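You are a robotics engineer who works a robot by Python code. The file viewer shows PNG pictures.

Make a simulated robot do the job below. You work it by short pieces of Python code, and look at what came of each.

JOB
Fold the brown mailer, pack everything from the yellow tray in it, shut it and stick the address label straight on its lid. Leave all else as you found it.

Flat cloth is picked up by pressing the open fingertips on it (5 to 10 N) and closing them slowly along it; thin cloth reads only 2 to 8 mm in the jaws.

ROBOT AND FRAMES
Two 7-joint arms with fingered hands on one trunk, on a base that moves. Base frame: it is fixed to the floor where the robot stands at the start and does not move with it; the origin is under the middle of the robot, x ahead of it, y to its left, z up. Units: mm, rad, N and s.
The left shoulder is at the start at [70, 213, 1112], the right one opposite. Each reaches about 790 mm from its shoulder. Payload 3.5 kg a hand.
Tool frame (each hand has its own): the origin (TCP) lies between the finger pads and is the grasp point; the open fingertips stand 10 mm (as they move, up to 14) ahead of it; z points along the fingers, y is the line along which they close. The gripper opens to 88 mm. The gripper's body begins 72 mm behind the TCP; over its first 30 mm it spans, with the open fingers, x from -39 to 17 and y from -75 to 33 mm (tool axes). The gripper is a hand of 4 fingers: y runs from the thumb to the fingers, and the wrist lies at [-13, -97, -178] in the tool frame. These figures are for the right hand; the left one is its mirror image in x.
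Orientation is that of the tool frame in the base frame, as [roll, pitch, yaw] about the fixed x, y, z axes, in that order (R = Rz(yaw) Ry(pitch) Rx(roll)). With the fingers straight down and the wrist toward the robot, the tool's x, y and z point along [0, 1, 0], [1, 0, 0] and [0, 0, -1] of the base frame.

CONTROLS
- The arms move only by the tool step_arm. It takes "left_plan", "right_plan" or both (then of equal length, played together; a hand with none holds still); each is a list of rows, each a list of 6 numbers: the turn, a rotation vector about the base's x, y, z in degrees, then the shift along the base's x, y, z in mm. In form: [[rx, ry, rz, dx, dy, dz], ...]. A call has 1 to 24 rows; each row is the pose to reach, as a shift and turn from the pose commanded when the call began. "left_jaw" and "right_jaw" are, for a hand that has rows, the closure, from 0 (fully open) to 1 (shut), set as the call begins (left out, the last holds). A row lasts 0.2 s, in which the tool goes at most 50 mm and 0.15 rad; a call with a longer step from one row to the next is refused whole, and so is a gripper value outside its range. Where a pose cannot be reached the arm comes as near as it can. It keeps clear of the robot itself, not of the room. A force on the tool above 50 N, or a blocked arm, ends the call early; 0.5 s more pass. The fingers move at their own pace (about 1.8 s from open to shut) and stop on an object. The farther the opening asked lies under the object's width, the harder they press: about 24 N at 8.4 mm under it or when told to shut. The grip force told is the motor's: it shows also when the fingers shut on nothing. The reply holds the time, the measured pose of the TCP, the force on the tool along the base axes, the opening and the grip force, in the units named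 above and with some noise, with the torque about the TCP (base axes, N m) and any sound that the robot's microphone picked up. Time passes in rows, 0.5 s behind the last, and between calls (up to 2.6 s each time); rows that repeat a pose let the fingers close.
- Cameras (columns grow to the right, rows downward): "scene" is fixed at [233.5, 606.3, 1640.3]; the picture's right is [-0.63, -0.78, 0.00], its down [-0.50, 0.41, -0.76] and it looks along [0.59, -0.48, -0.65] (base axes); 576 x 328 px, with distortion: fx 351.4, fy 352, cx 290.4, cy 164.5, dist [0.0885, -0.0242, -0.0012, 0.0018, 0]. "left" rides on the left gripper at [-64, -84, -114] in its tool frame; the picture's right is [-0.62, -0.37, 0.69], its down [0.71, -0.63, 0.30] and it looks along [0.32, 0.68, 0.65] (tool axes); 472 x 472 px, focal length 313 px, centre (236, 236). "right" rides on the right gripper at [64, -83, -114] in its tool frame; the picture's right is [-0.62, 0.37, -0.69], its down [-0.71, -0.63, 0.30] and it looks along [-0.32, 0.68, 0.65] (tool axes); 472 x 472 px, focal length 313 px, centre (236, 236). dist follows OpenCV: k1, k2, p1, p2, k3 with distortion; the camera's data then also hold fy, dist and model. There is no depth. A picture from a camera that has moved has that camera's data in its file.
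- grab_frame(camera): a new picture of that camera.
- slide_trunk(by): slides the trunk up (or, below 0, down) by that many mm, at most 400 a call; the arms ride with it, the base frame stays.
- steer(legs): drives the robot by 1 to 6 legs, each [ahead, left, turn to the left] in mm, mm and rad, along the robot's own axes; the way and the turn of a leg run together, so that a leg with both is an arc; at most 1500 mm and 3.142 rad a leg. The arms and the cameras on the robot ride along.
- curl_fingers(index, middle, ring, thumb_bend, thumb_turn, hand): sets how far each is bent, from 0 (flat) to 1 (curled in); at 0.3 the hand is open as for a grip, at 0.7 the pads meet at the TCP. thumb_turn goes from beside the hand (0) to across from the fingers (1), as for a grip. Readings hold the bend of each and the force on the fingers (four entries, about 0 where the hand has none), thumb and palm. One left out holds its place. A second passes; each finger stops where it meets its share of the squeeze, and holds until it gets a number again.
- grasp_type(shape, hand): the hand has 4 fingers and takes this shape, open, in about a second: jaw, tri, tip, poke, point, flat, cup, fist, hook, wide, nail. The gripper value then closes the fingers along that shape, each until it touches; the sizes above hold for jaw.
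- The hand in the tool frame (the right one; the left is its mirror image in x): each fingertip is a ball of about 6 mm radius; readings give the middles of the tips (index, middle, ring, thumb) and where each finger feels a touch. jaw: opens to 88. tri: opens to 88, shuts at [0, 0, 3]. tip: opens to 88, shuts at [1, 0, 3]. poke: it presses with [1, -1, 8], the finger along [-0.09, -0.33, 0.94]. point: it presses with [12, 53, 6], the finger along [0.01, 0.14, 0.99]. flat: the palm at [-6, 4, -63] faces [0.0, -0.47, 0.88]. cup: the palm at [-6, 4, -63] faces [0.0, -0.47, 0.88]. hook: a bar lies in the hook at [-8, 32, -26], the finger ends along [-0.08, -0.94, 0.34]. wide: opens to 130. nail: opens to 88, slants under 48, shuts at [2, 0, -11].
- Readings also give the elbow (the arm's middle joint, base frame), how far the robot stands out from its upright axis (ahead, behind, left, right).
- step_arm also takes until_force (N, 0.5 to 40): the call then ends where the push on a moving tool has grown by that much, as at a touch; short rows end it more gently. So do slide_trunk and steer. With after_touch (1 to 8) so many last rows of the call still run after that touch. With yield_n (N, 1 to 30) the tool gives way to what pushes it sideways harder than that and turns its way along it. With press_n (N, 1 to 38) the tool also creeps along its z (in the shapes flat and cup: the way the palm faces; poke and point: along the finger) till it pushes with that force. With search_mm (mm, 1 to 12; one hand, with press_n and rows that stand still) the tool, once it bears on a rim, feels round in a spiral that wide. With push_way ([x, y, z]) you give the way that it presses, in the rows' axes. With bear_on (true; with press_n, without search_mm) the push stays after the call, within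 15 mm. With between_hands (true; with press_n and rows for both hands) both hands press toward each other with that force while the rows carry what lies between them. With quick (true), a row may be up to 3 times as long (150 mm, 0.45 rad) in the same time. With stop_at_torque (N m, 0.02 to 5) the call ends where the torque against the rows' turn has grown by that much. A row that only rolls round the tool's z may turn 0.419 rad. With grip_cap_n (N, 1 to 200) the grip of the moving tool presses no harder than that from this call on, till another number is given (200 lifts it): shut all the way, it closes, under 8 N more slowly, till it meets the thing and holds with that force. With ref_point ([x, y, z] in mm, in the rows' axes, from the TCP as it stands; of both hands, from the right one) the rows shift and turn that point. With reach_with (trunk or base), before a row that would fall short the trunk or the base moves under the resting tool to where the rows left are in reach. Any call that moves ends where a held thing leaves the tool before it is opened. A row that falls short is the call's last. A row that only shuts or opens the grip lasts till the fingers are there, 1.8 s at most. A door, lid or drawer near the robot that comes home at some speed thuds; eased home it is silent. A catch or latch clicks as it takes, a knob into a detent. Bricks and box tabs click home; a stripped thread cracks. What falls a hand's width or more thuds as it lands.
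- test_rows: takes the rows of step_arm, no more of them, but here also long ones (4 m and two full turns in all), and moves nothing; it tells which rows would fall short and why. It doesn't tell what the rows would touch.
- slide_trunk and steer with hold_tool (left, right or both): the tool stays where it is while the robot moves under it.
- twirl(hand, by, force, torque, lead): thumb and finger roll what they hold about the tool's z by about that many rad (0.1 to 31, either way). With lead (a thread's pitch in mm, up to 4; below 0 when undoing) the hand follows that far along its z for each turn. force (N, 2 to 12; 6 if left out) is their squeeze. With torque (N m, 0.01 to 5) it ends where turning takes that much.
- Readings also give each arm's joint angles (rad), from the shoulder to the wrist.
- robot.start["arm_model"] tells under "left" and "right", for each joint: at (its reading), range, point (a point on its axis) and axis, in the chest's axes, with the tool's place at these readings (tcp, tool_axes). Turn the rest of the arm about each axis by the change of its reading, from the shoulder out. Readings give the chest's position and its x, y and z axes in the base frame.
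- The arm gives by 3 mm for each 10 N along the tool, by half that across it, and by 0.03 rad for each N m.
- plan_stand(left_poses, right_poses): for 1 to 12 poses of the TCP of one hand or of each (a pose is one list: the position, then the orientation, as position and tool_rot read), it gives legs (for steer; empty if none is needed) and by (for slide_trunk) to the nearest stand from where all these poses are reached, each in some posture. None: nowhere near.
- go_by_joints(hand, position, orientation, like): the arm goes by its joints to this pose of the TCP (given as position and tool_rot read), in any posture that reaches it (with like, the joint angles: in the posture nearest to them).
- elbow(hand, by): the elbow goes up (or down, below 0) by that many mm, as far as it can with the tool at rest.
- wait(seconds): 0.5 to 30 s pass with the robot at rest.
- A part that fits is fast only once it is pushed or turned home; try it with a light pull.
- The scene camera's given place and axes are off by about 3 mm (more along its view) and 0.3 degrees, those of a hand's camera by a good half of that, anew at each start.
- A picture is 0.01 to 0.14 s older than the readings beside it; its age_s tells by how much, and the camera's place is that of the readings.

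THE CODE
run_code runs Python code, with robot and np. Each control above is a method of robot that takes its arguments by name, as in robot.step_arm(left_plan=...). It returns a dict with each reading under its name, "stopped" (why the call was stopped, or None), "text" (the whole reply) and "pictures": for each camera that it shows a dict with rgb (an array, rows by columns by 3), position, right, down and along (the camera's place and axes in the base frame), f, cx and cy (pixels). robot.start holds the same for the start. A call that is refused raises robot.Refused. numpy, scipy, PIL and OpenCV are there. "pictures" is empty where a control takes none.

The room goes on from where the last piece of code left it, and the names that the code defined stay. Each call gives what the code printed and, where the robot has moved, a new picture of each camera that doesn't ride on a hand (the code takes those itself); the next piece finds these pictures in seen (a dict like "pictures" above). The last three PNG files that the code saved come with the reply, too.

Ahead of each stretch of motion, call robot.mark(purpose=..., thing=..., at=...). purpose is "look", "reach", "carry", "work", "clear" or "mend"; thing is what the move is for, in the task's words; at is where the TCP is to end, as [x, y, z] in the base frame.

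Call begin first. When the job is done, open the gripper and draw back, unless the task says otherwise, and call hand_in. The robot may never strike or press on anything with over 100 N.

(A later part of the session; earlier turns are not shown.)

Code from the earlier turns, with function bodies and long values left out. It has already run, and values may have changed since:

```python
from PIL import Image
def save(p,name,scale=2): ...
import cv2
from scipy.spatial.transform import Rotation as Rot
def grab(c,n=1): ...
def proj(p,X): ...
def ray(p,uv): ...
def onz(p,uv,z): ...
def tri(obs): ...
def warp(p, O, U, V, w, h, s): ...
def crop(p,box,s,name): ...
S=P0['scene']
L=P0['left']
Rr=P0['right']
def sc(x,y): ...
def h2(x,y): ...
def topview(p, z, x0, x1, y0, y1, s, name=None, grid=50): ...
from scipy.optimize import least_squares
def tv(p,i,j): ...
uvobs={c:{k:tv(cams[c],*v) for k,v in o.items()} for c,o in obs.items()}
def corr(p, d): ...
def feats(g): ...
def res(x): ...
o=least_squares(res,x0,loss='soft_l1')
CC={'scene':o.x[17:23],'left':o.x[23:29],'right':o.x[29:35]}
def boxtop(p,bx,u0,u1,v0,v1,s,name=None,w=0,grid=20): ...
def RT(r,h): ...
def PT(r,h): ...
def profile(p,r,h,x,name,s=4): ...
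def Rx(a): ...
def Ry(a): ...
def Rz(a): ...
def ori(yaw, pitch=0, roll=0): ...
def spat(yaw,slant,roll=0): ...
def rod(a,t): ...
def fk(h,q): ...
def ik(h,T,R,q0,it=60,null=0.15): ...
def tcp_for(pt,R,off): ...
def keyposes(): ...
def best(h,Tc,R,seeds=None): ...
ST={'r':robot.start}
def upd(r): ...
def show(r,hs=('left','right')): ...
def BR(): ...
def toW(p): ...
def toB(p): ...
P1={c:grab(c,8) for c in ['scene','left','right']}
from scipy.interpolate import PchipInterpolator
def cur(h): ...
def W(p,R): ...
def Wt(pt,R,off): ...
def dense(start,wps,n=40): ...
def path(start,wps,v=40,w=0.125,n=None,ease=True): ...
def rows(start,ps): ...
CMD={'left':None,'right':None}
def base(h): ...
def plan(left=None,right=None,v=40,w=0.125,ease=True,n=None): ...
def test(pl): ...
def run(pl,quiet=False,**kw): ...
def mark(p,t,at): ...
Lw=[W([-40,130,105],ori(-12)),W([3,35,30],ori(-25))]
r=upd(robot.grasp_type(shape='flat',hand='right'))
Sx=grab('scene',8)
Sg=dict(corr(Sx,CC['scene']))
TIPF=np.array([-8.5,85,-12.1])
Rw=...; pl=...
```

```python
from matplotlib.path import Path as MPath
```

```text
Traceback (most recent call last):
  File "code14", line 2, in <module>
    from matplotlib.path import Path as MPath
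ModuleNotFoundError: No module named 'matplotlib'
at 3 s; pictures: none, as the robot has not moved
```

```python
TH=2.6
def hinge(p,a,deg):
    R=Rot.from_rotvec(np.array(a,float)*np.radians(deg)).as_matrix(); M=np.eye(4); M[:3,:3]=R; p=np.array([p[0],p[1],-TH/2]); M[:3,3]=p-R@p; return M
def mir(P,s): return [(u,v*s) for u,v in P]
PAN={'base':(None,None,None,[(-77.5,-119.5),(77.5,-119.5),(77.5,119.5),(-77.5,119.5)]),
'front':('base',(-77.5,0),(0,1,0),[(-77.5,-116.5),(-77.5,116.5),(-154,116.5),(-154,11),(-146,8),(-143,0),(-146,-8),(-154,-11),(-154,-116.5)]),
'back':('base',(77.5,0),(0,-1,0),[(77.5,-116.5),(154,-116.5),(154,116.5),(77.5,116.5)]),
'lid':('back',(154,0),(0,-1,0),[(154,-108.5),(304,-108.5),(304,108.5),(154,108.5)]),
'tuck':('lid',(304,0),(0,-1,0),[(304,-104),(355,-104),(369,-98),(374,-85),(374,85),(369,98),(355,104),(304,104)])}
for s,n in ((1,'L'),(-1,'R')):
    PAN['fe'+n]=('front',(0,116.5*s),(s,0,0),mir([(-80,116.5),(-80,187),(-83,189.5),(-136,189.5),(-148.5,164),(-152,116.5)],s))
    PAN['be'+n]=('back',(0,116.5*s),(s,0,0),mir([(80.5,116.5),(80.5,187),(83,189.5),(136,189.5),(148.5,164),(152,116.5)],s))
    PAN['out'+n]=('base',(0,119.5*s),(s,0,0),mir([(-79,119.5),(79,119.5),(79,196),(-79,196)],s))
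    PAN['top'+n]=('out'+n,(0,196*s),(s,0,0),mir([(-75,196),(75,196),(75,202),(-75,202)],s))
    PAN['in'+n]=('top'+n,(0,202*s),(s,0,0),mir([(-75,202),(75,202),(72,275.5),(-72,275.5)],s))
    PAN['dust'+n]=('lid',(0,108.5*s),(s,0,0),mir([(155,108.5),(157,122),(167,139),(189,158),(218,175),(273,175),(298,108.5)],s))
def frames(ang,M0=None):
    F={}
    for k,(par,p,a,poly) in PAN.items():
        F[k]=(np.eye(4) if M0 is None else M0) if par is None else F[par]@hinge(p,a,ang.get(k,0))
    return F
def ppts(F,k,uv=None):
    P_=np.array(PAN[k][3] if uv is None else uv,float).reshape(-1,2); return np.c_[P_,np.zeros(len(P_)),np.ones(len(P_))].dot(F[k].T)[:,:3]
def pdist(F,k,X):
    M=F[k]; l=(X-M[:3,3])@M[:3,:3]; poly=np.array(PAN[k][3],float); a=poly;b=np.roll(poly,-1,0)
    d=l[:,None,:2]-a[None]; e=b-a; t=np.clip((d*e).sum(2)/(e*e).sum(1),0,1); de=np.linalg.norm(d-t[...,None]*e,axis=2).min(1)
    cr=((a[None,:,1]>l[:,None,1])!=(b[None,:,1]>l[:,None,1]))&(l[:,None,0]<e[None,:,0]*(l[:,None,1]-a[None,:,1])/(e[None,:,1]+1e-9)+a[None,:,0])
    de[cr.sum(1)%2==1]=0
    return np.hypot(de,np.maximum(np.abs(l[:,2]+TH/2)-TH/2,0)),l
def caps(a,b,ra,rb,n,name): return [(np.array(a)*(1-t)+np.array(b)*t,ra*(1-t)+rb*t,name) for t in np.linspace(0,1,n)]
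TIPS={'flat':[[9.7,77.9,-17.6],[-8.5,85,-12.1],[-27.2,78,-16.4],[42.1,42.7,-37.2]],'jaw':[[5,49,2],[-9,50,3],[-23,50,0],[0,-50,1]],'shut':[[5,6,3],[-9,6,3],[-23,6,0],[0,-7,3]]}
def handmodel(h,tips):
    tips=np.array(TIPS[tips] if isinstance(tips,str) else np.array(tips)*([-1,1,1] if h=='left' else 1),float); S_=[]
    for t,m,nm,Lf in zip(tips[:3],[(10,24,-62),(-9,27,-61),(-28,24,-62)],('index','middle','ring'),(70,75.5,70.5)):
        m=np.array(m,float); d=t-m; l=np.linalg.norm(d); hgt=np.sqrt(max(Lf**2-l*l,0))/2; nrm=np.array([0,d[2],-d[1]]); nrm/=np.linalg.norm(nrm)
        k=m+d*0.52+nrm*hgt
        S_+=caps(m,k,10,9,6,nm+'1')+caps(k,t,9,6,8,nm)[1:]
    for x in (8,-9,-27): S_+=caps((x,22,-65),(x*0.8-3,-45,-100),12,14,8,'palm')
    tb=np.array([12,-20,-70.]); t=tips[3]; d=t-tb; l=np.linalg.norm(d); hgt=np.sqrt(max(78**2-l*l,0))/2
    nrm=np.array([0,-d[2],d[1]]);nrm/=np.linalg.norm(nrm); k=tb+d*0.5+nrm*hgt
    S_+=caps(tb+(k-tb)*.25,k,16,10,4,'thumb1')+caps(k,t,9,6,8,'thumb')[1:]
    S_+=[(np.array([-13,-60,-125.]),35,'collar'),(np.array([-13,-97,-178.]),42,'wrist'),(np.array([66,-88,-119.]),20,'cam'),(np.array([40,-78,-130.]),14,'cam')]
    X=np.array([s[0] for s in S_]); 
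    if h=='left': X[:,0]*=-1
    return X,np.array([s[1] for s in S_]),[s[2] for s in S_]
def handB(hm,pose): return toB(pose[0]+hm[0]@pose[1].T)
EDGE=[-97.5]
def clear(hm,pose,ang,M0=None,thr=6,skip=()):
    X=handB(hm,pose);F=frames(ang,M0);out=[]
    for k in PAN:
        if k in skip: continue
        d,l=pdist(F,k,X); d=d-hm[1]; i=d.argmin()
        if d[i]<thr: out.append('%s:%s %.0f@(%.0f,%.0f)'%(k,hm[2][i],d[i],l[i,0],l[i,1]))
    d=np.hypot(np.maximum(EDGE[0]-X[:,0],0),np.maximum(X[:,2]+TH,0))-hm[1]; i=d.argmin()
    if d[i]<thr: out.append('bench:%s %.0f'%(hm[2][i],d[i]))
    return out
def desc(k): 
    out=[k]
    for c,v in PAN.items():
        if v[0] in out: out.append(c)
    return out
def push(hm,pose,ang,k,M0=None,amax=170):
    X=handB(hm,pose); ang=dict(ang); who=None
    while ang.get(k,0)<amax:
        F=frames(ang,M0); hit=None
        for c in desc(k):
            d,l=pdist(F,c,X); d=d-hm[1]; i=d.argmin()
            if d[i]<0: hit='%s:%s@(%.0f,%.0f)'%(c,hm[2][i],l[i,0],l[i,1])
        if hit is None: break
        who=hit; ang[k]=ang.get(k,0)+1
    return ang,who
def hh(hmL,pL,hmR,pR):
    A=handB(hmL,pL);B=handB(hmR,pR); D=np.linalg.norm(A[:,None]-B[None],axis=2)-hmL[1][:,None]-hmR[1][None]; i,j=np.unravel_index(D.argmin(),D.shape); return '%s-%s %.0f'%(hmL[2][i],hmR[2][j],D[i,j])
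hmRf=handmodel('right','flat'); hmLj=handmodel('left','jaw')
RING=np.array(TIPS['flat'][2]); IDX=np.array(TIPS['flat'][0])
def arcF(a,r,v,off=7.3):
    a=np.radians(a); return [-77.5-r*np.cos(a)-off*np.sin(a),v,-1.3+r*np.sin(a)-off*np.cos(a)]
R=spat(60,0)
hold=W([3,35,9],ori(-25))
Rw2=[Wt([-120,-40,-30],R,RING)]+[Wt(arcF(a,50,-40),R,RING) for a in (0,20,40,60,80,100,118)]
ps=path(Wt([-160,-55,-30],R,RING),Rw2,v=8); ang={}
for p in ps:
    ang,who=push(hmRf,p,ang,'front'); print(toB(p[0]+p[1]@RING).round(),ang,who,clear(hmRf,p,ang,skip=('front',)),clear(hmLj,hold,ang,skip=('base',)),hh(hmLj,hold,hmRf,p))
```

```text
[-156.  -54.  -30.] {} None [] ['bench:middle 3'] thumb-middle 149
[-149.  -51.  -30.] {} None [] ['bench:middle 3'] thumb-middle 142
[-141.  -49.  -30.] {} None [] ['bench:middle 3'] thumb-middle 135
[-134.  -46.  -30.] {} None [] ['bench:middle 3'] thumb-middle 128
[-127.  -43.  -30.] {} None [] ['bench:middle 3'] thumb-middle 121
[-120.  -40.  -30.] {'front': 1} front:palm@(-156,-102) ['feR:palm 4@(-162,-112)'] ['bench:middle 3'] thumb-middle 114
[-123.  -40.  -23.] {'front': 6} front:palm@(-159,-102) [] ['bench:middle 3'] thumb-middle 115
[-126.  -40.  -16.] {'front': 9} front:palm@(-162,-102) [] ['bench:middle 3'] thumb-middle 115
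[-127.  -40.   -8.] {'front': 13} front:ring1@(-157,-94) [] ['bench:middle 3'] thumb-middle 115
[-127.  -40.   -1.] {'front': 18} front:ring1@(-155,-88) [] ['bench:middle 3'] cam-middle 112
[-127.  -40.    7.] {'front': 23} front:ring1@(-156,-88) [] ['bench:middle 3'] cam-middle 105
[-126.  -40.   15.] {'front': 29} front:ring1@(-145,-69) [] ['bench:middle 3'] cam-middle 98
[-122.  -40.   22.] {'front': 36} front:ring@(-128,-40) [] ['bench:middle 3'] cam-middle 91
[-119.  -40.   28.] {'front': 45} front:ring@(-128,-40) [] ['bench:middle 3'] cam-middle 84
[-114.  -40.   34.] {'front': 53} front:ring@(-128,-40) [] ['bench:middle 3'] cam-middle 77
[-108.  -40.   39.] {'front': 62} front:ring@(-128,-40) [] ['bench:middle 3'] cam-middle 71
[-101.  -40.   43.] {'front': 71} front:ring@(-128,-40) [] ['bench:middle 3'] cam-middle 67
[-94. -40.  46.] {'front': 80} front:ring@(-128,-40) [] ['bench:middle 3'] cam-middle 64
[-87. -40.  48.] {'front': 88} front:ring@(-127,-40) [] ['bench:middle 3'] cam-index 61
[-79. -40.  49.] {'front': 97} front:ring@(-127,-40) [] ['bench:middle 3'] cam-index 59
[-71. -40.  49.] {'front': 106} front:ring@(-128,-40) [] ['bench:middle 3'] cam-index 59
[-64. -40.  47.] {'front': 115} front:ring@(-128,-40) [] ['front:thumb1 5@(-165,36)', 'bench:middle 3'] thumb1-middle 61
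[-60. -40.  46.] {'front': 118} front:ring@(-128,-40) [] ['front:thumb1 1@(-157,38)', 'bench:middle 3'] thumb1-middle 59
at 3 s; pictures: none, as the robot has not moved
```

```python
R=spat(60,0)
Lw=[W([-35,125,100],ori(-13)),W([8,35,19],ori(-25))]
Rw=[Wt([-90,-125,135],spat(45,12),RING),Wt([-168,-72,30],spat(60,3),RING),Wt([-170,-58,-18],R,RING),Wt([-150,-48,-36],R,RING),Wt([-130,-41,-35],R,RING)]
pl=plan(Lw,Rw); t=test(pl)
for pL,pR in zip(pl['left'],pl['right']): print(clear(hmLj,pL,{},thr=10),clear(hmRf,pR,{},thr=10),hh(hmLj,pL,hmRf,pR))
if 'every row' in t['text']:
    mark('reach','brown mailer base and front wall',Lw[-1][0])
    r=run(pl)
    mark('work','hold the brown mailer base down',toW([8,35,8]))
    r=upd(robot.step_arm(left_plan=[[0]*6]*6,press_n=10,bear_on=True)); CMD['left']=None; print(r['text'])
    save(grab('left',4),'a.png',2);save(grab('right',4),'b.png',2)
```

```text
14 rows: right hand would fall short: row 8, 9, 10, 11 (row 8: joint 4 at its end (1 is at the shoulder); short by 17.0 mm and 0.052 rad; another posture of the arm reaches the last pose; with reach_with the robot looks for a place from which the rows are in reach)
left fingertips at the last pose, as now bent (base frame): [[763.0, 166.0, 896.0], [769.0, 178.0, 895.0], [774.0, 191.0, 898.0], [673.0, 207.0, 897.0]]
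right fingertips at the last pose, as now bent (base frame): [[552.0, 122.0, 845.0], [573.0, 121.0, 844.0], [585.0, 106.0, 844.0], [505.0, 100.0, 847.0]]
[] [] cam-cam 272
[] [] cam-cam 255
[] [] cam-cam 245
[] [] cam-thumb 240
[] [] cam-thumb 211
[] [] cam-thumb 191
[] [] cam-thumb 182
[] [] cam-index 171
[] [] cam-index 164
[] [] cam-middle 162
[] [] cam-middle 168
[] [] thumb-middle 176
[] [] thumb-middle 151
[] ['front:palm 8@(-166,-103)'] thumb-middle 131
at 3 s; pictures: scene
```

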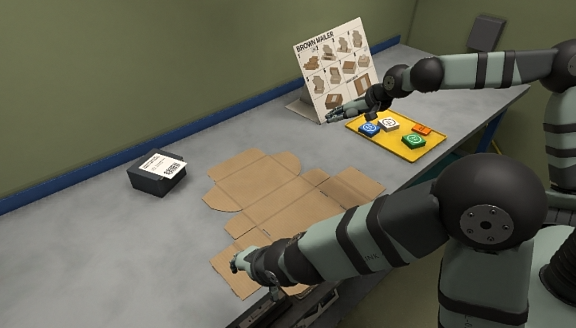

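```python
Rw=[Wt([-85,-140,135],spat(50,10),RING),Wt([-166,-100,30],spat(68,0),RING),Wt([-169,-80,-18],spat(66,0),RING),Wt([-150,-58,-36],spat(62,0),RING),Wt([-130,-41,-35],R,RING)]
pl=plan(Lw,Rw); t=test(pl)
for pL,pR in zip(pl['left'],pl['right']): print(clear(hmLj,pL,{},thr=10),clear(hmRf,pR,{},thr=10),hh(hmLj,pL,hmRf,pR))
if 'every row' in t['text']:
    mark('reach','brown mailer base and front wall',Lw[-1][0])
    r=run(pl)
    mark('work','hold the brown mailer base down',toW([8,35,8]))
    r=upd(robot.step_arm(left_plan=[[0]*6]*6,press_n=10,bear_on=True)); CMD['left']=None; print(r['text'])
    save(grab('left',4),'a.png',2);save(grab('right',4),'b.png',2)
```

```text
15 rows: every row is in reach
left fingertips at the last pose, as now bent (base frame): [[763.0, 166.0, 896.0], [769.0, 178.0, 895.0], [774.0, 191.0, 898.0], [673.0, 207.0, 897.0]]
right fingertips at the last pose, as now bent (base frame): [[552.0, 122.0, 845.0], [573.0, 121.0, 844.0], [585.0, 106.0, 844.0], [505.0, 100.0, 847.0]]
[] [] cam-cam 276
[] [] cam-cam 267
[] [] cam-cam 262
[] [] cam-cam 262
[] [] cam-thumb 238
[] [] cam-thumb 217
[] [] cam-thumb 204
[] [] cam-index 193
[] [] cam-index 183
[] [] cam-middle 178
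[] [] cam-middle 180
[] [] cam-middle 187
[] [] thumb-middle 189
[] [] thumb-middle 152
[] ['front:palm 8@(-166,-103)'] thumb-middle 131
t 7.3 stopped None
  left pos [717.7 190.7 898. ] box [ 5.23 36.58 19.07] F [0.4, 0.7, -1.1] T [-0.02, -0.02, 0.03] w 87.7 ff [0.0, 0.0, 0.0, 0.1, 0.0, 0.0] q [ 2.36 -0.2   0.2   1.71 -0.1   0.01 -0.13]
  right pos [533.1  62.8 792.9] box [-186.36  -80.59  -86.03] F [-0.3, -0.4, -0.1] T [0.02, -0.01, 0.01] w 80.7 ff [0.0, 0.1, 0.0, 0.0, 0.0, 0.0] q [ 1.62  0.94  0.5   2.24 -0.53  0.18 -2.07]
  TEXT: left joints allow a turn about the tool's z of: [1.571, -0.349] | right joints allow a turn about the tool's z of: [1.047, -2.269]
  err left [-2.77  1.58  0.07] [-0.19 -0.02  0.09]
  err right [-2.22 -0.21  0.07] [0.23 0.08 0.23]
clock: 8.7
left_position: [719.9, 190.2, 891.6]
left_tool_rot: [3.12, -0.002, 1.196]
left_ft_force: [-2.7, 0.8, 10.8]
left_mean force: [-1.33, 0.42, 5.99]
left_still pressing with: 10
left_wrist_torque: [-0.1, -0.5, 0.02]
left_gripper_width: 87.5
left_grasp_force: 0.0
left_shape: jaw
left_bend: [0.3, 0.31, 0.3, 0.29, 0.97]
left_finger forces: [0.2, 10.0, 0.0, 0.0, 0.6, 0.0]
left_fingertips: [[-5.0, 48.9, 1.8], [8.3, 49.3, 2.3], [22.8, 50.2, -0.6], [-0.2, -49.7, 0.9]]
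left_touch: [-, [7.8, 51.2, 8.4], -, [0.0, -50.8, 6.6]]
left_joint angles: [2.339, -0.201, 0.194, 1.71, -0.096, 0.052, -0.133]
left_elbow: [445.3, 288.4, 1293.6]
right_position: [531.6, 63.8, 793.3]
right_tool_rot: [2.65, -0.001, 2.678]
right_ft_force: [-0.5, 0.4, 0.0]
right_mean force: [0.03, -0.05, 0.08]
right_wrist_torque: [0.03, 0.03, 0.05]
right_gripper_width: 80.7
right_grasp_force: 0.0
right_shape: flat
right_bend: [0.0, 0.0, 0.0, 0.32, 0.0]
right_finger forces: [0.0, 0.0, 0.0, 0.0, 0.0, 0.1]
right_fingertips: [[10.1, 81.2, -20.6], [-9.4, 88.7, -16.7], [-26.7, 81.9, -19.7], [34.0, 48.2, -39.2]]
right_joint angles: [1.625, 0.942, 0.503, 2.236, -0.529, 0.183, -2.07]
right_elbow: [440.6, -307.0, 1095.0]
left joints allow a turn about the tool's z of: [1.571, -0.349]
trunk travel left (down, up): [-675.0, 165.0]
robot x, y, heading: [153.7, 120.7, 0.057]
stands out: [632.0, 265.0, 274.0, 522.0]
chest position: [157.7, 121.4, 1112.2]
chest axes: [[0.9982, 0.0608, -0.001], [-0.0608, 0.9982, 0.001], [0.0011, -0.001, 1.0]]
at 9 s; pictures: scene, a.png, b.png
```

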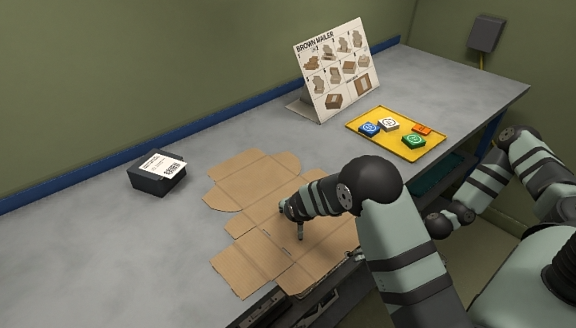

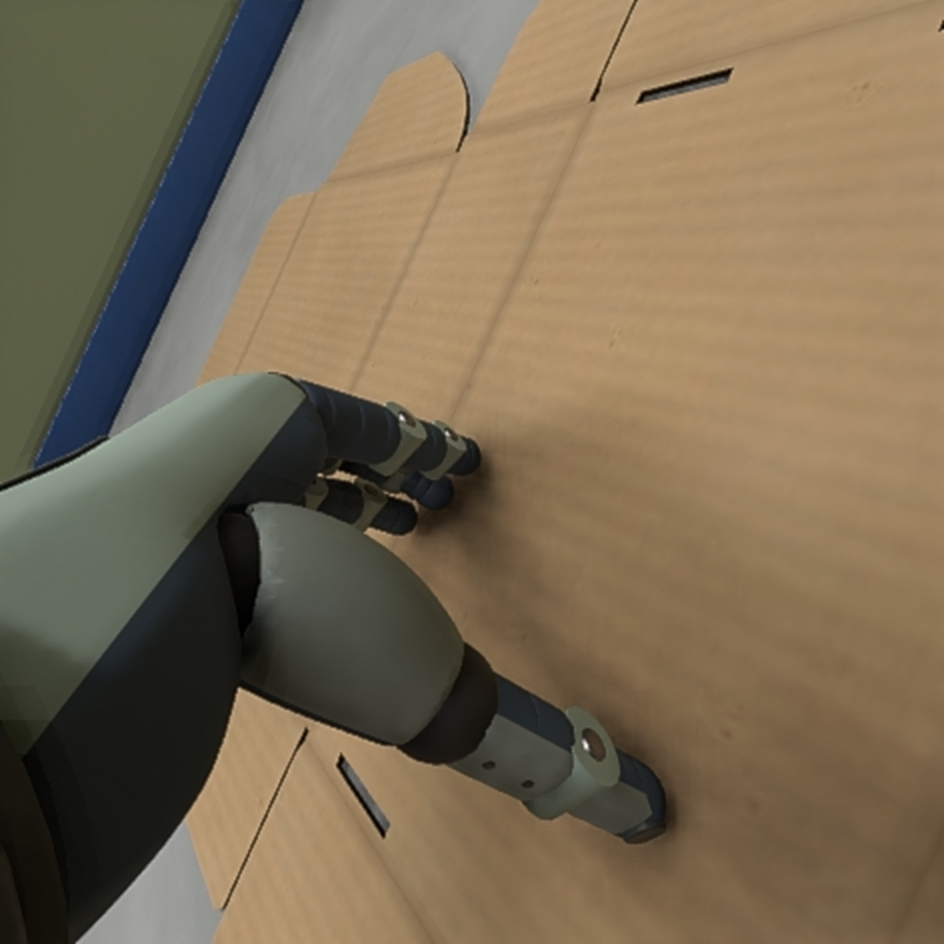

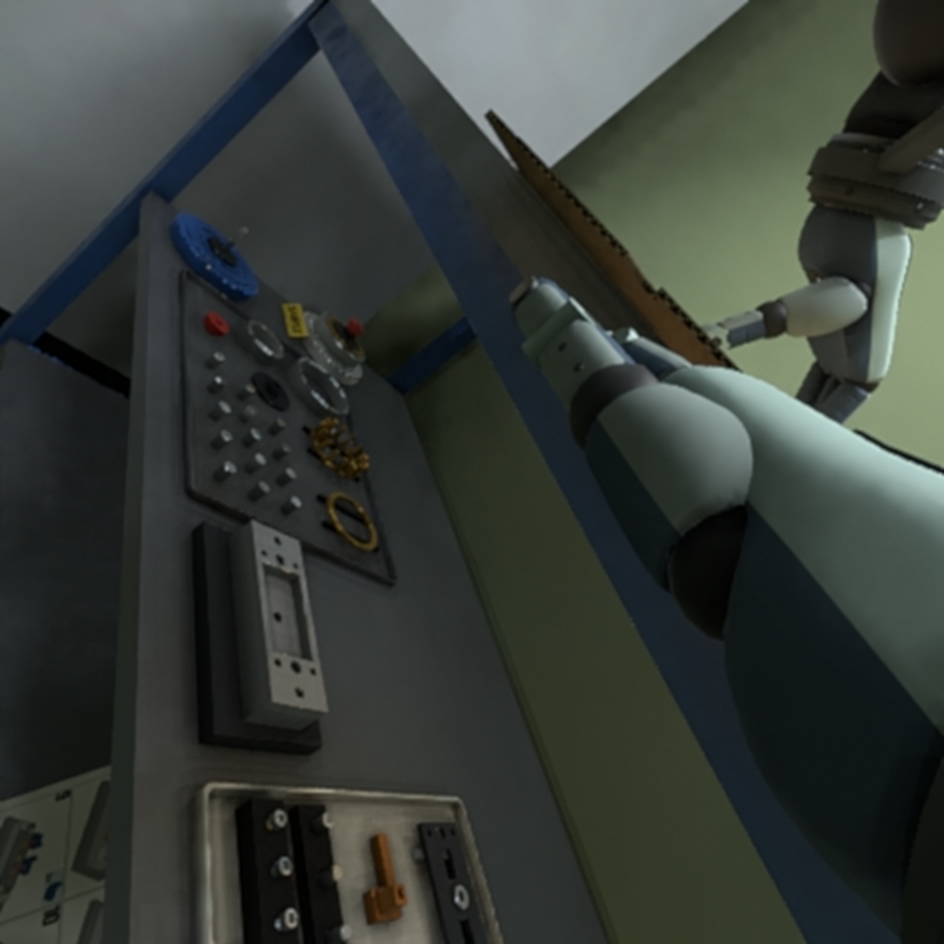

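```python
P2={c:grab(c,6) for c in ['scene','left','right']}
views=[('scene',S,uvobs['S']),('left',L,uvobs['L']),('right',Rr,uvobs['R']),
('left',P1['left'],{k:h2(*v) for k,v in {'sL1':(743,177),'sL2':(883,243),'cBL':(686,162),'dL':(621,113),'dcL':(481,153),'iBL':(502,398),'iFL':(631,577)}.items()}),
('right',P1['right'],{k:h2(*v) for k,v in {'sR1':(116,555),'cBR':(177,510),'dR':(252,420),'dcR':(404,394),'iBR':(364,696)}.items()}),
('left',P2['left'],{k:h2(*v) for k,v in {'sR1':(685,86),'cBR':(593,100),'dR':(458,152),'dcR':(441,52),'sL1':(362,796),'cBL':(306,730)}.items()})]
CI={'scene':0,'left':1,'right':2}
def res(x,pr=False):
    cx,cy,cz,th=x[:4]; F=feats(x[4:17]); r=[(cz-884.1)/0.5]
    for c,p,ob in views:
        q=corr(p,x[17+6*CI[c]:23+6*CI[c]])
        for k,uv in ob.items():
            u,v=F[k]; X=[cx+u*np.cos(th)-v*np.sin(th),cy+u*np.sin(th)+v*np.cos(th),cz]
            e=proj(q,X)[0]-uv; r+=list(e/(0.5 if c=='scene' else 0.8))
            if pr and np.abs(e).max()>1: print(c,k,e)
    for c,n in CI.items(): r+=list(x[17+6*n:23+6*n]/np.array([.25,.25,.25,2.5,2.5,5])/(1 if c=='scene' else 0.55))
    return np.array(r)
o=least_squares(res,o.x,loss='soft_l1'); print(o.x[:4],np.degrees(o.x[3]));print(o.x[4:17]);print(o.x[17:].reshape(3,6)); print(np.sqrt(np.mean(o.fun**2))); res(o.x,True)
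cov=np.linalg.inv(o.jac.T@o.jac); print(np.sqrt(np.diag(cov))[:17])
CC={c:o.x[17+6*n:23+6*n] for c,n in CI.items()}
bx=o.x[:4].copy()
boxtop(corr(S,CC['scene']),bx,-170,400,-290,290,2.5,'a.png');boxtop(corr(P1['left'],CC['left']),bx,-170,320,-30,290,3,'b.png');boxtop(corr(P1['right'],CC['right']),bx,-120,400,-290,100,3,'c.png');
```

```text
[709.47 155.33 884.04   0.06] 3.1925304442087232
[  40.38  111.51   78.53  115.4   153.29  107.68  268.52  173.31   70.64  271.76 -141.15 -152.45  114.36]
[[ 0.1   0.31 -0.16  1.52 -0.32  2.73]
 [-0.   -0.13  0.02 -2.87 -0.65  0.67]
 [-0.03 -0.08  0.02 -3.96 -1.21 -0.66]]
3.028771493096978
left cFR [ 1.08 -0.44]
left cBL [ 1.63 -0.34]
left dL [ 1.09 -0.15]
right dcR [0.31 1.36]
left dR [-0.3  -1.28]
left dcR [-24.89   8.86]
[1.4  1.25 0.49 0.   0.35 0.34 0.48 0.41 0.88 0.58 1.37 0.76 0.45 0.65 0.88 0.92 0.86]
at 9 s; pictures: a.png, b.png, c.png
```

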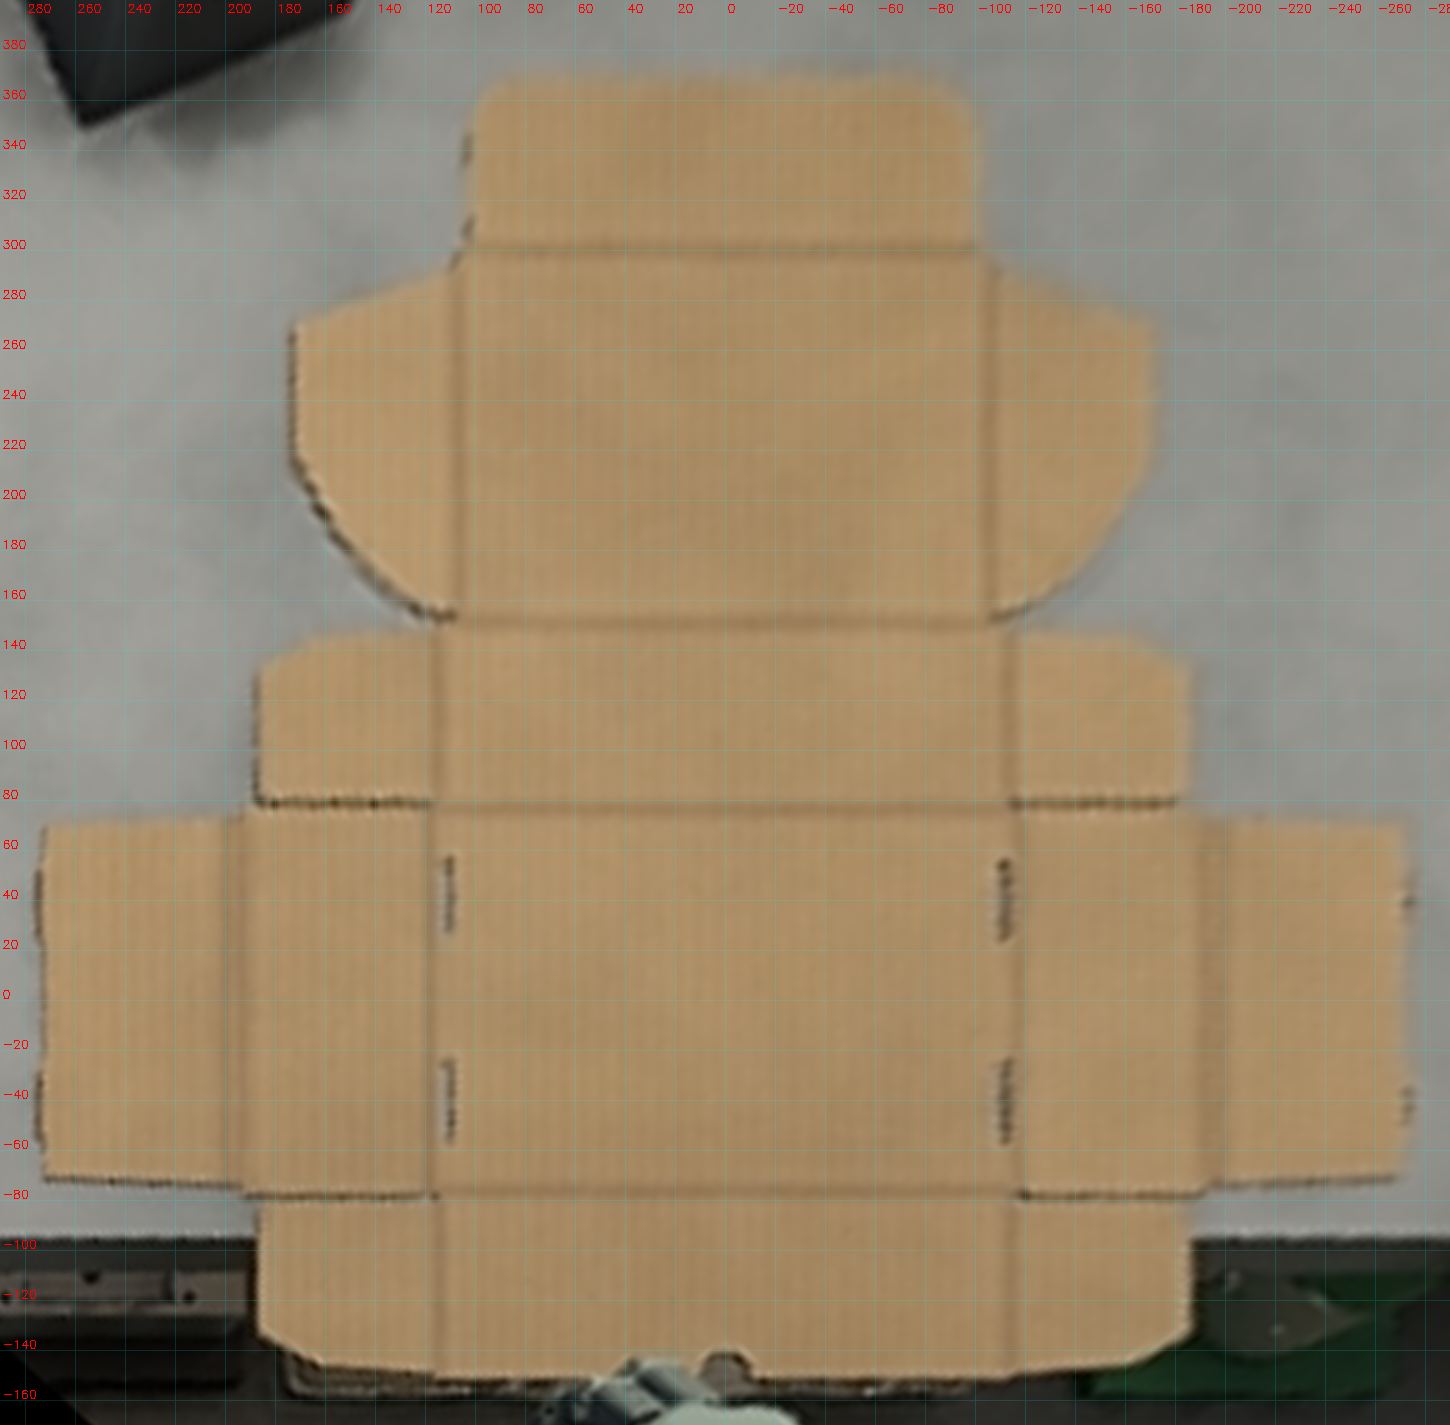

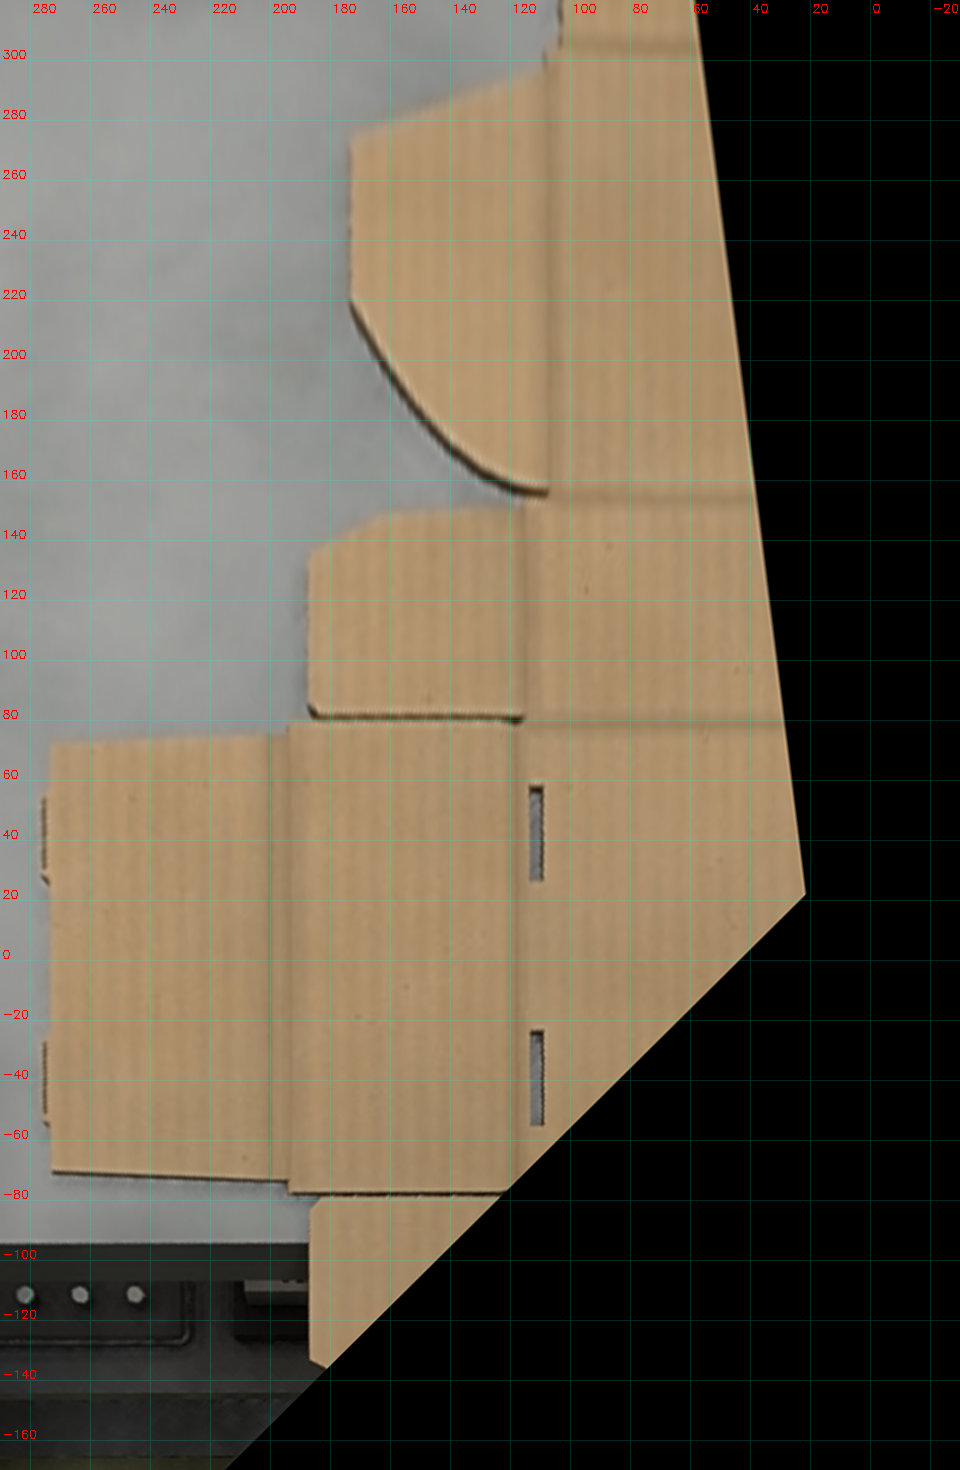

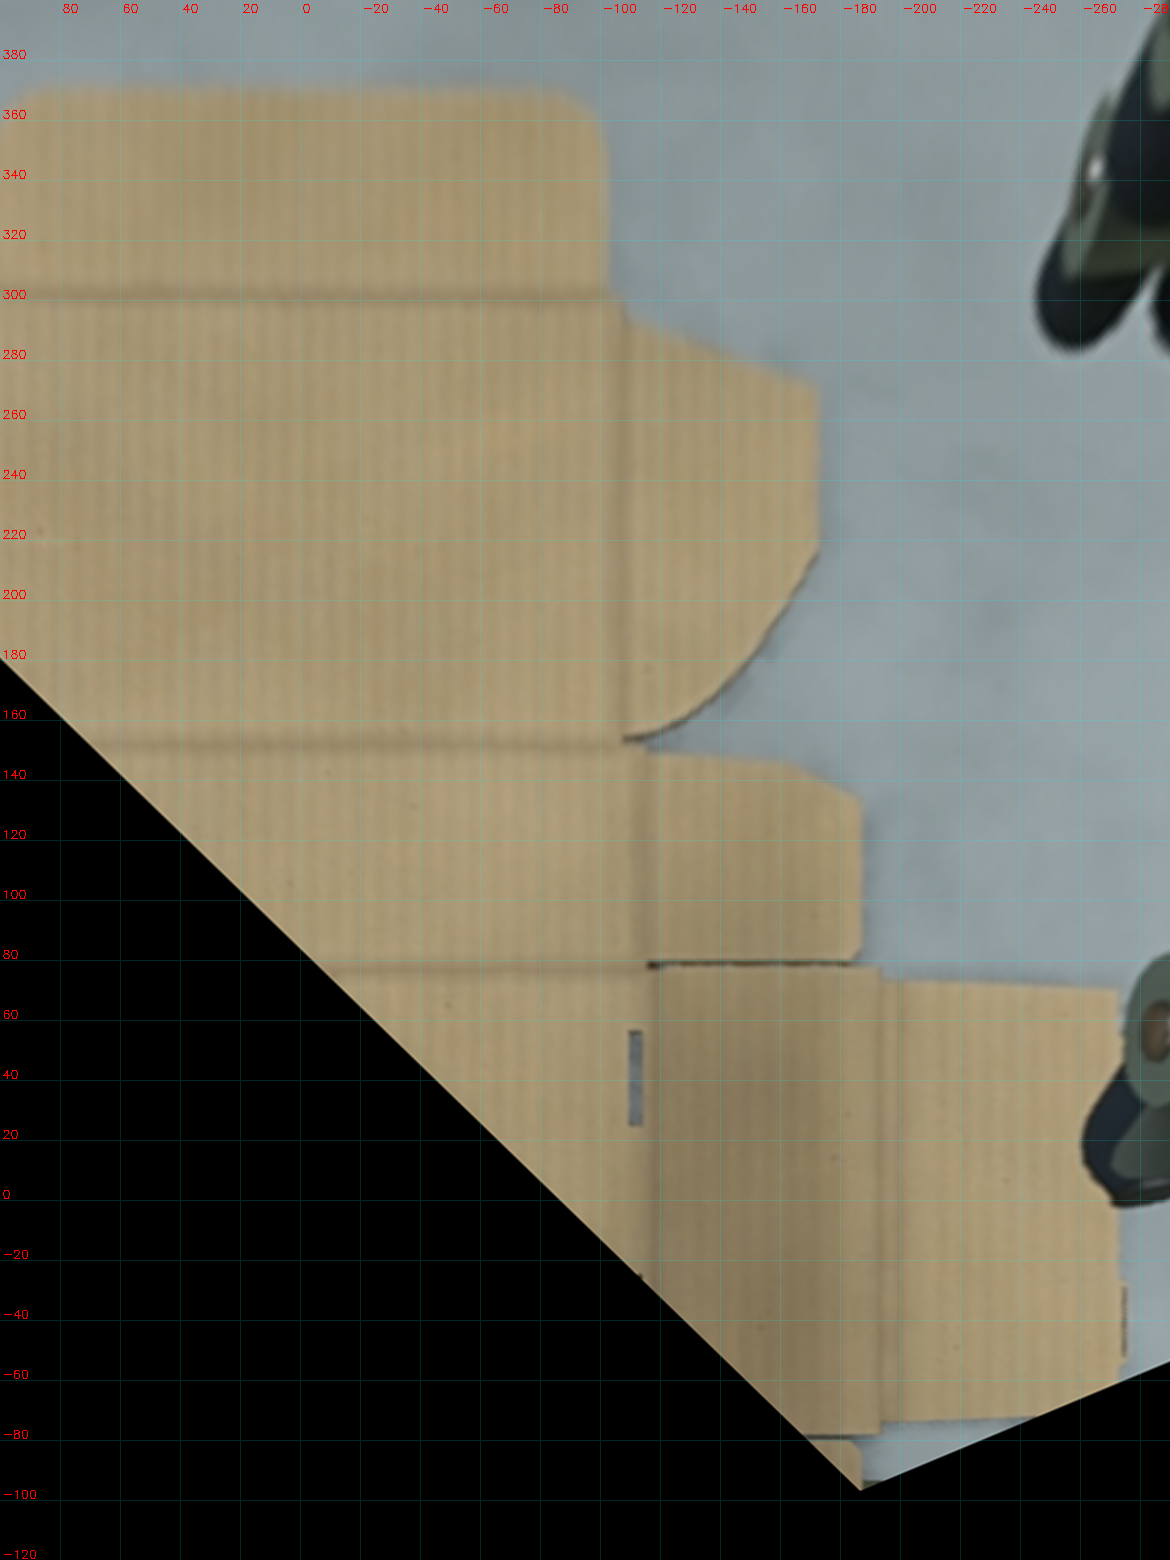

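```python
SCL=0.988
for k,(par,p,a,poly) in list(PAN.items()):
    PAN[k]=(par,None if p is None else (p[0]*SCL,p[1]*SCL),a,[(u*SCL,v*SCL) for u,v in poly])
HU,HV=76.6,118.1
EDGE[0]=-95.5
TIPS['flat']=[[10.1,81.2,-20.6],[-9.4,88.7,-16.7],[-26.7,81.9,-19.7],[34.0,48.2,-39.2]]
IDX,MID,RING=[np.array(t) for t in TIPS['flat'][:3]]
hmRf=handmodel('right','flat')
def arcF(a,r,v,off=7.3):
    a=np.radians(a); return [-HU-r*np.cos(a)-off*np.sin(a),v,-1.3+r*np.sin(a)-off*np.cos(a)]
def cam(c,n=4): return corr(grab(c,n),CC[c])
def overlay(p,ang,M0=None,name=None,s=2,box=None,gam=1.0,pts=None):
    im=(255*(p['rgb']/255.)**gam).astype(np.uint8); im=cv2.resize(im,None,fx=s,fy=s,interpolation=cv2.INTER_CUBIC)
    if ang is not None:
      F=frames(ang,M0); ov=im.copy()
      for k in PAN:
        X=toW(ppts(F,k)); 
        for a,b in zip(X,np.roll(X,-1,0)):
            Y=a+np.linspace(0,1,12)[:,None]*(b-a); Y=Y[(Y-p['position'])@p['along']>20]
            if len(Y)<2: continue
            uv=(proj(p,Y)+.5)*s-.5
            if np.abs(uv).max()<2e4: cv2.polylines(ov,[(uv*16).astype(np.int32)],False,(0,255,255),1,cv2.LINE_AA,4)
      im=cv2.addWeighted(im,0.4,ov,0.6,0)
    if pts is not None:
        for uv in (proj(p,pts)+.5)*s-.5: cv2.circle(im,(int(uv[0]),int(uv[1])),3,(255,0,0),-1)
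    if box: im=im[box[1]*s:box[3]*s,box[0]*s:box[2]*s]
    if name: Image.fromarray(im).save(name)
    return im
R=spat(60,0); hold=cur('left'); print(toB(hold[0]),toB(base('right')[0]+base('right')[1]@RING))
Rw=[Wt(arcF(a,50,-40),R,RING) for a in (0,20,40,60,80,100,115)]
pl=plan(None,Rw,v=14); t=test(pl); ang={}
for p in pl['right']:
    ang,who=push(hmRf,p,ang,'front'); print(toB(p[0]+p[1]@RING).round(),ang,who,clear(hmRf,p,ang,skip=('front',)),clear(hmLj,hold,ang,skip=('base',)))
if 'every row' in t['text']:
    mark('work','fold the brown mailer front wall up',Rw[-1][0])
    r=run(pl)
    Q={c:cam(c) for c in CC}
    overlay(Q['left'],ang,name='a.png');overlay(Q['right'],ang,name='b.png');overlay(Q['scene'],ang,name='c.png',s=5,box=(180,130,420,320))
```

```text
[12.36 34.23  7.56] [-124.43  -41.01  -35.37]
11 rows: every row is in reach
right fingertips at the last pose, as now bent (base frame): [[614.0, 127.0, 933.0], [635.0, 127.0, 933.0], [648.0, 112.0, 932.0], [576.0, 105.0, 933.0]]
[-125.  -41.  -28.] {} None [] ['bench:thumb 2']
[-126.  -40.  -16.] {'front': 4} front:ring1@(-153,-89) [] ['bench:thumb 2']
[-127.  -40.   -3.] {'front': 13} front:ring1@(-153,-89) [] ['bench:thumb 2']
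[-126.  -40.   10.] {'front': 23} front:ring1@(-144,-70) [] ['bench:thumb 2']
[-121.  -40.   22.] {'front': 36} front:ring@(-127,-40) [] ['bench:thumb 2']
[-114.  -40.   33.] {'front': 51} front:ring@(-127,-40) [] ['bench:thumb 2']
[-105.  -40.   41.] {'front': 65} front:ring@(-127,-40) [] ['bench:thumb 2']
[-93. -40.  47.] {'front': 80} front:ring@(-127,-40) [] ['bench:thumb 2']
[-80. -40.  49.] {'front': 94} front:ring@(-126,-40) [] ['bench:thumb 2']
[-68. -40.  48.] {'front': 109} front:ring@(-127,-40) [] ['bench:thumb 2']
[-62. -40.  47.] {'front': 115} front:ring@(-127,-40) [] ['bench:thumb 2']
t 11.4 stopped None
  left pos [720.3 190.  892.3] box [12.74 34.01  8.26] F [3.4, 0.8, 7.7] T [0.0, -0.17, -0.04] w 83.0 ff [0.0, 5.1, 0.1, 0.0, 2.9, 0.0] q [ 2.34 -0.2   0.19  1.7  -0.09  0.04 -0.13]
  right pos [594.3  67.6 875.9] box [-119.88  -81.18   -8.14] F [-3.5, -0.5, -3.1] T [-0.02, -0.09, 0.1] w 80.7 ff [0.0, 0.0, 4.4, 0.0, 0.0, 0.1] q [ 1.99  0.93  0.53  2.21 -0.29  0.11 -1.72]
  TEXT: right joints allow a turn about the tool's z of: [0.873, -2.443]
  err right [-3.14  0.08  0.6 ] [0.02 0.05 0.53]
at 11 s; pictures: scene, a.png, b.png, c.png
```

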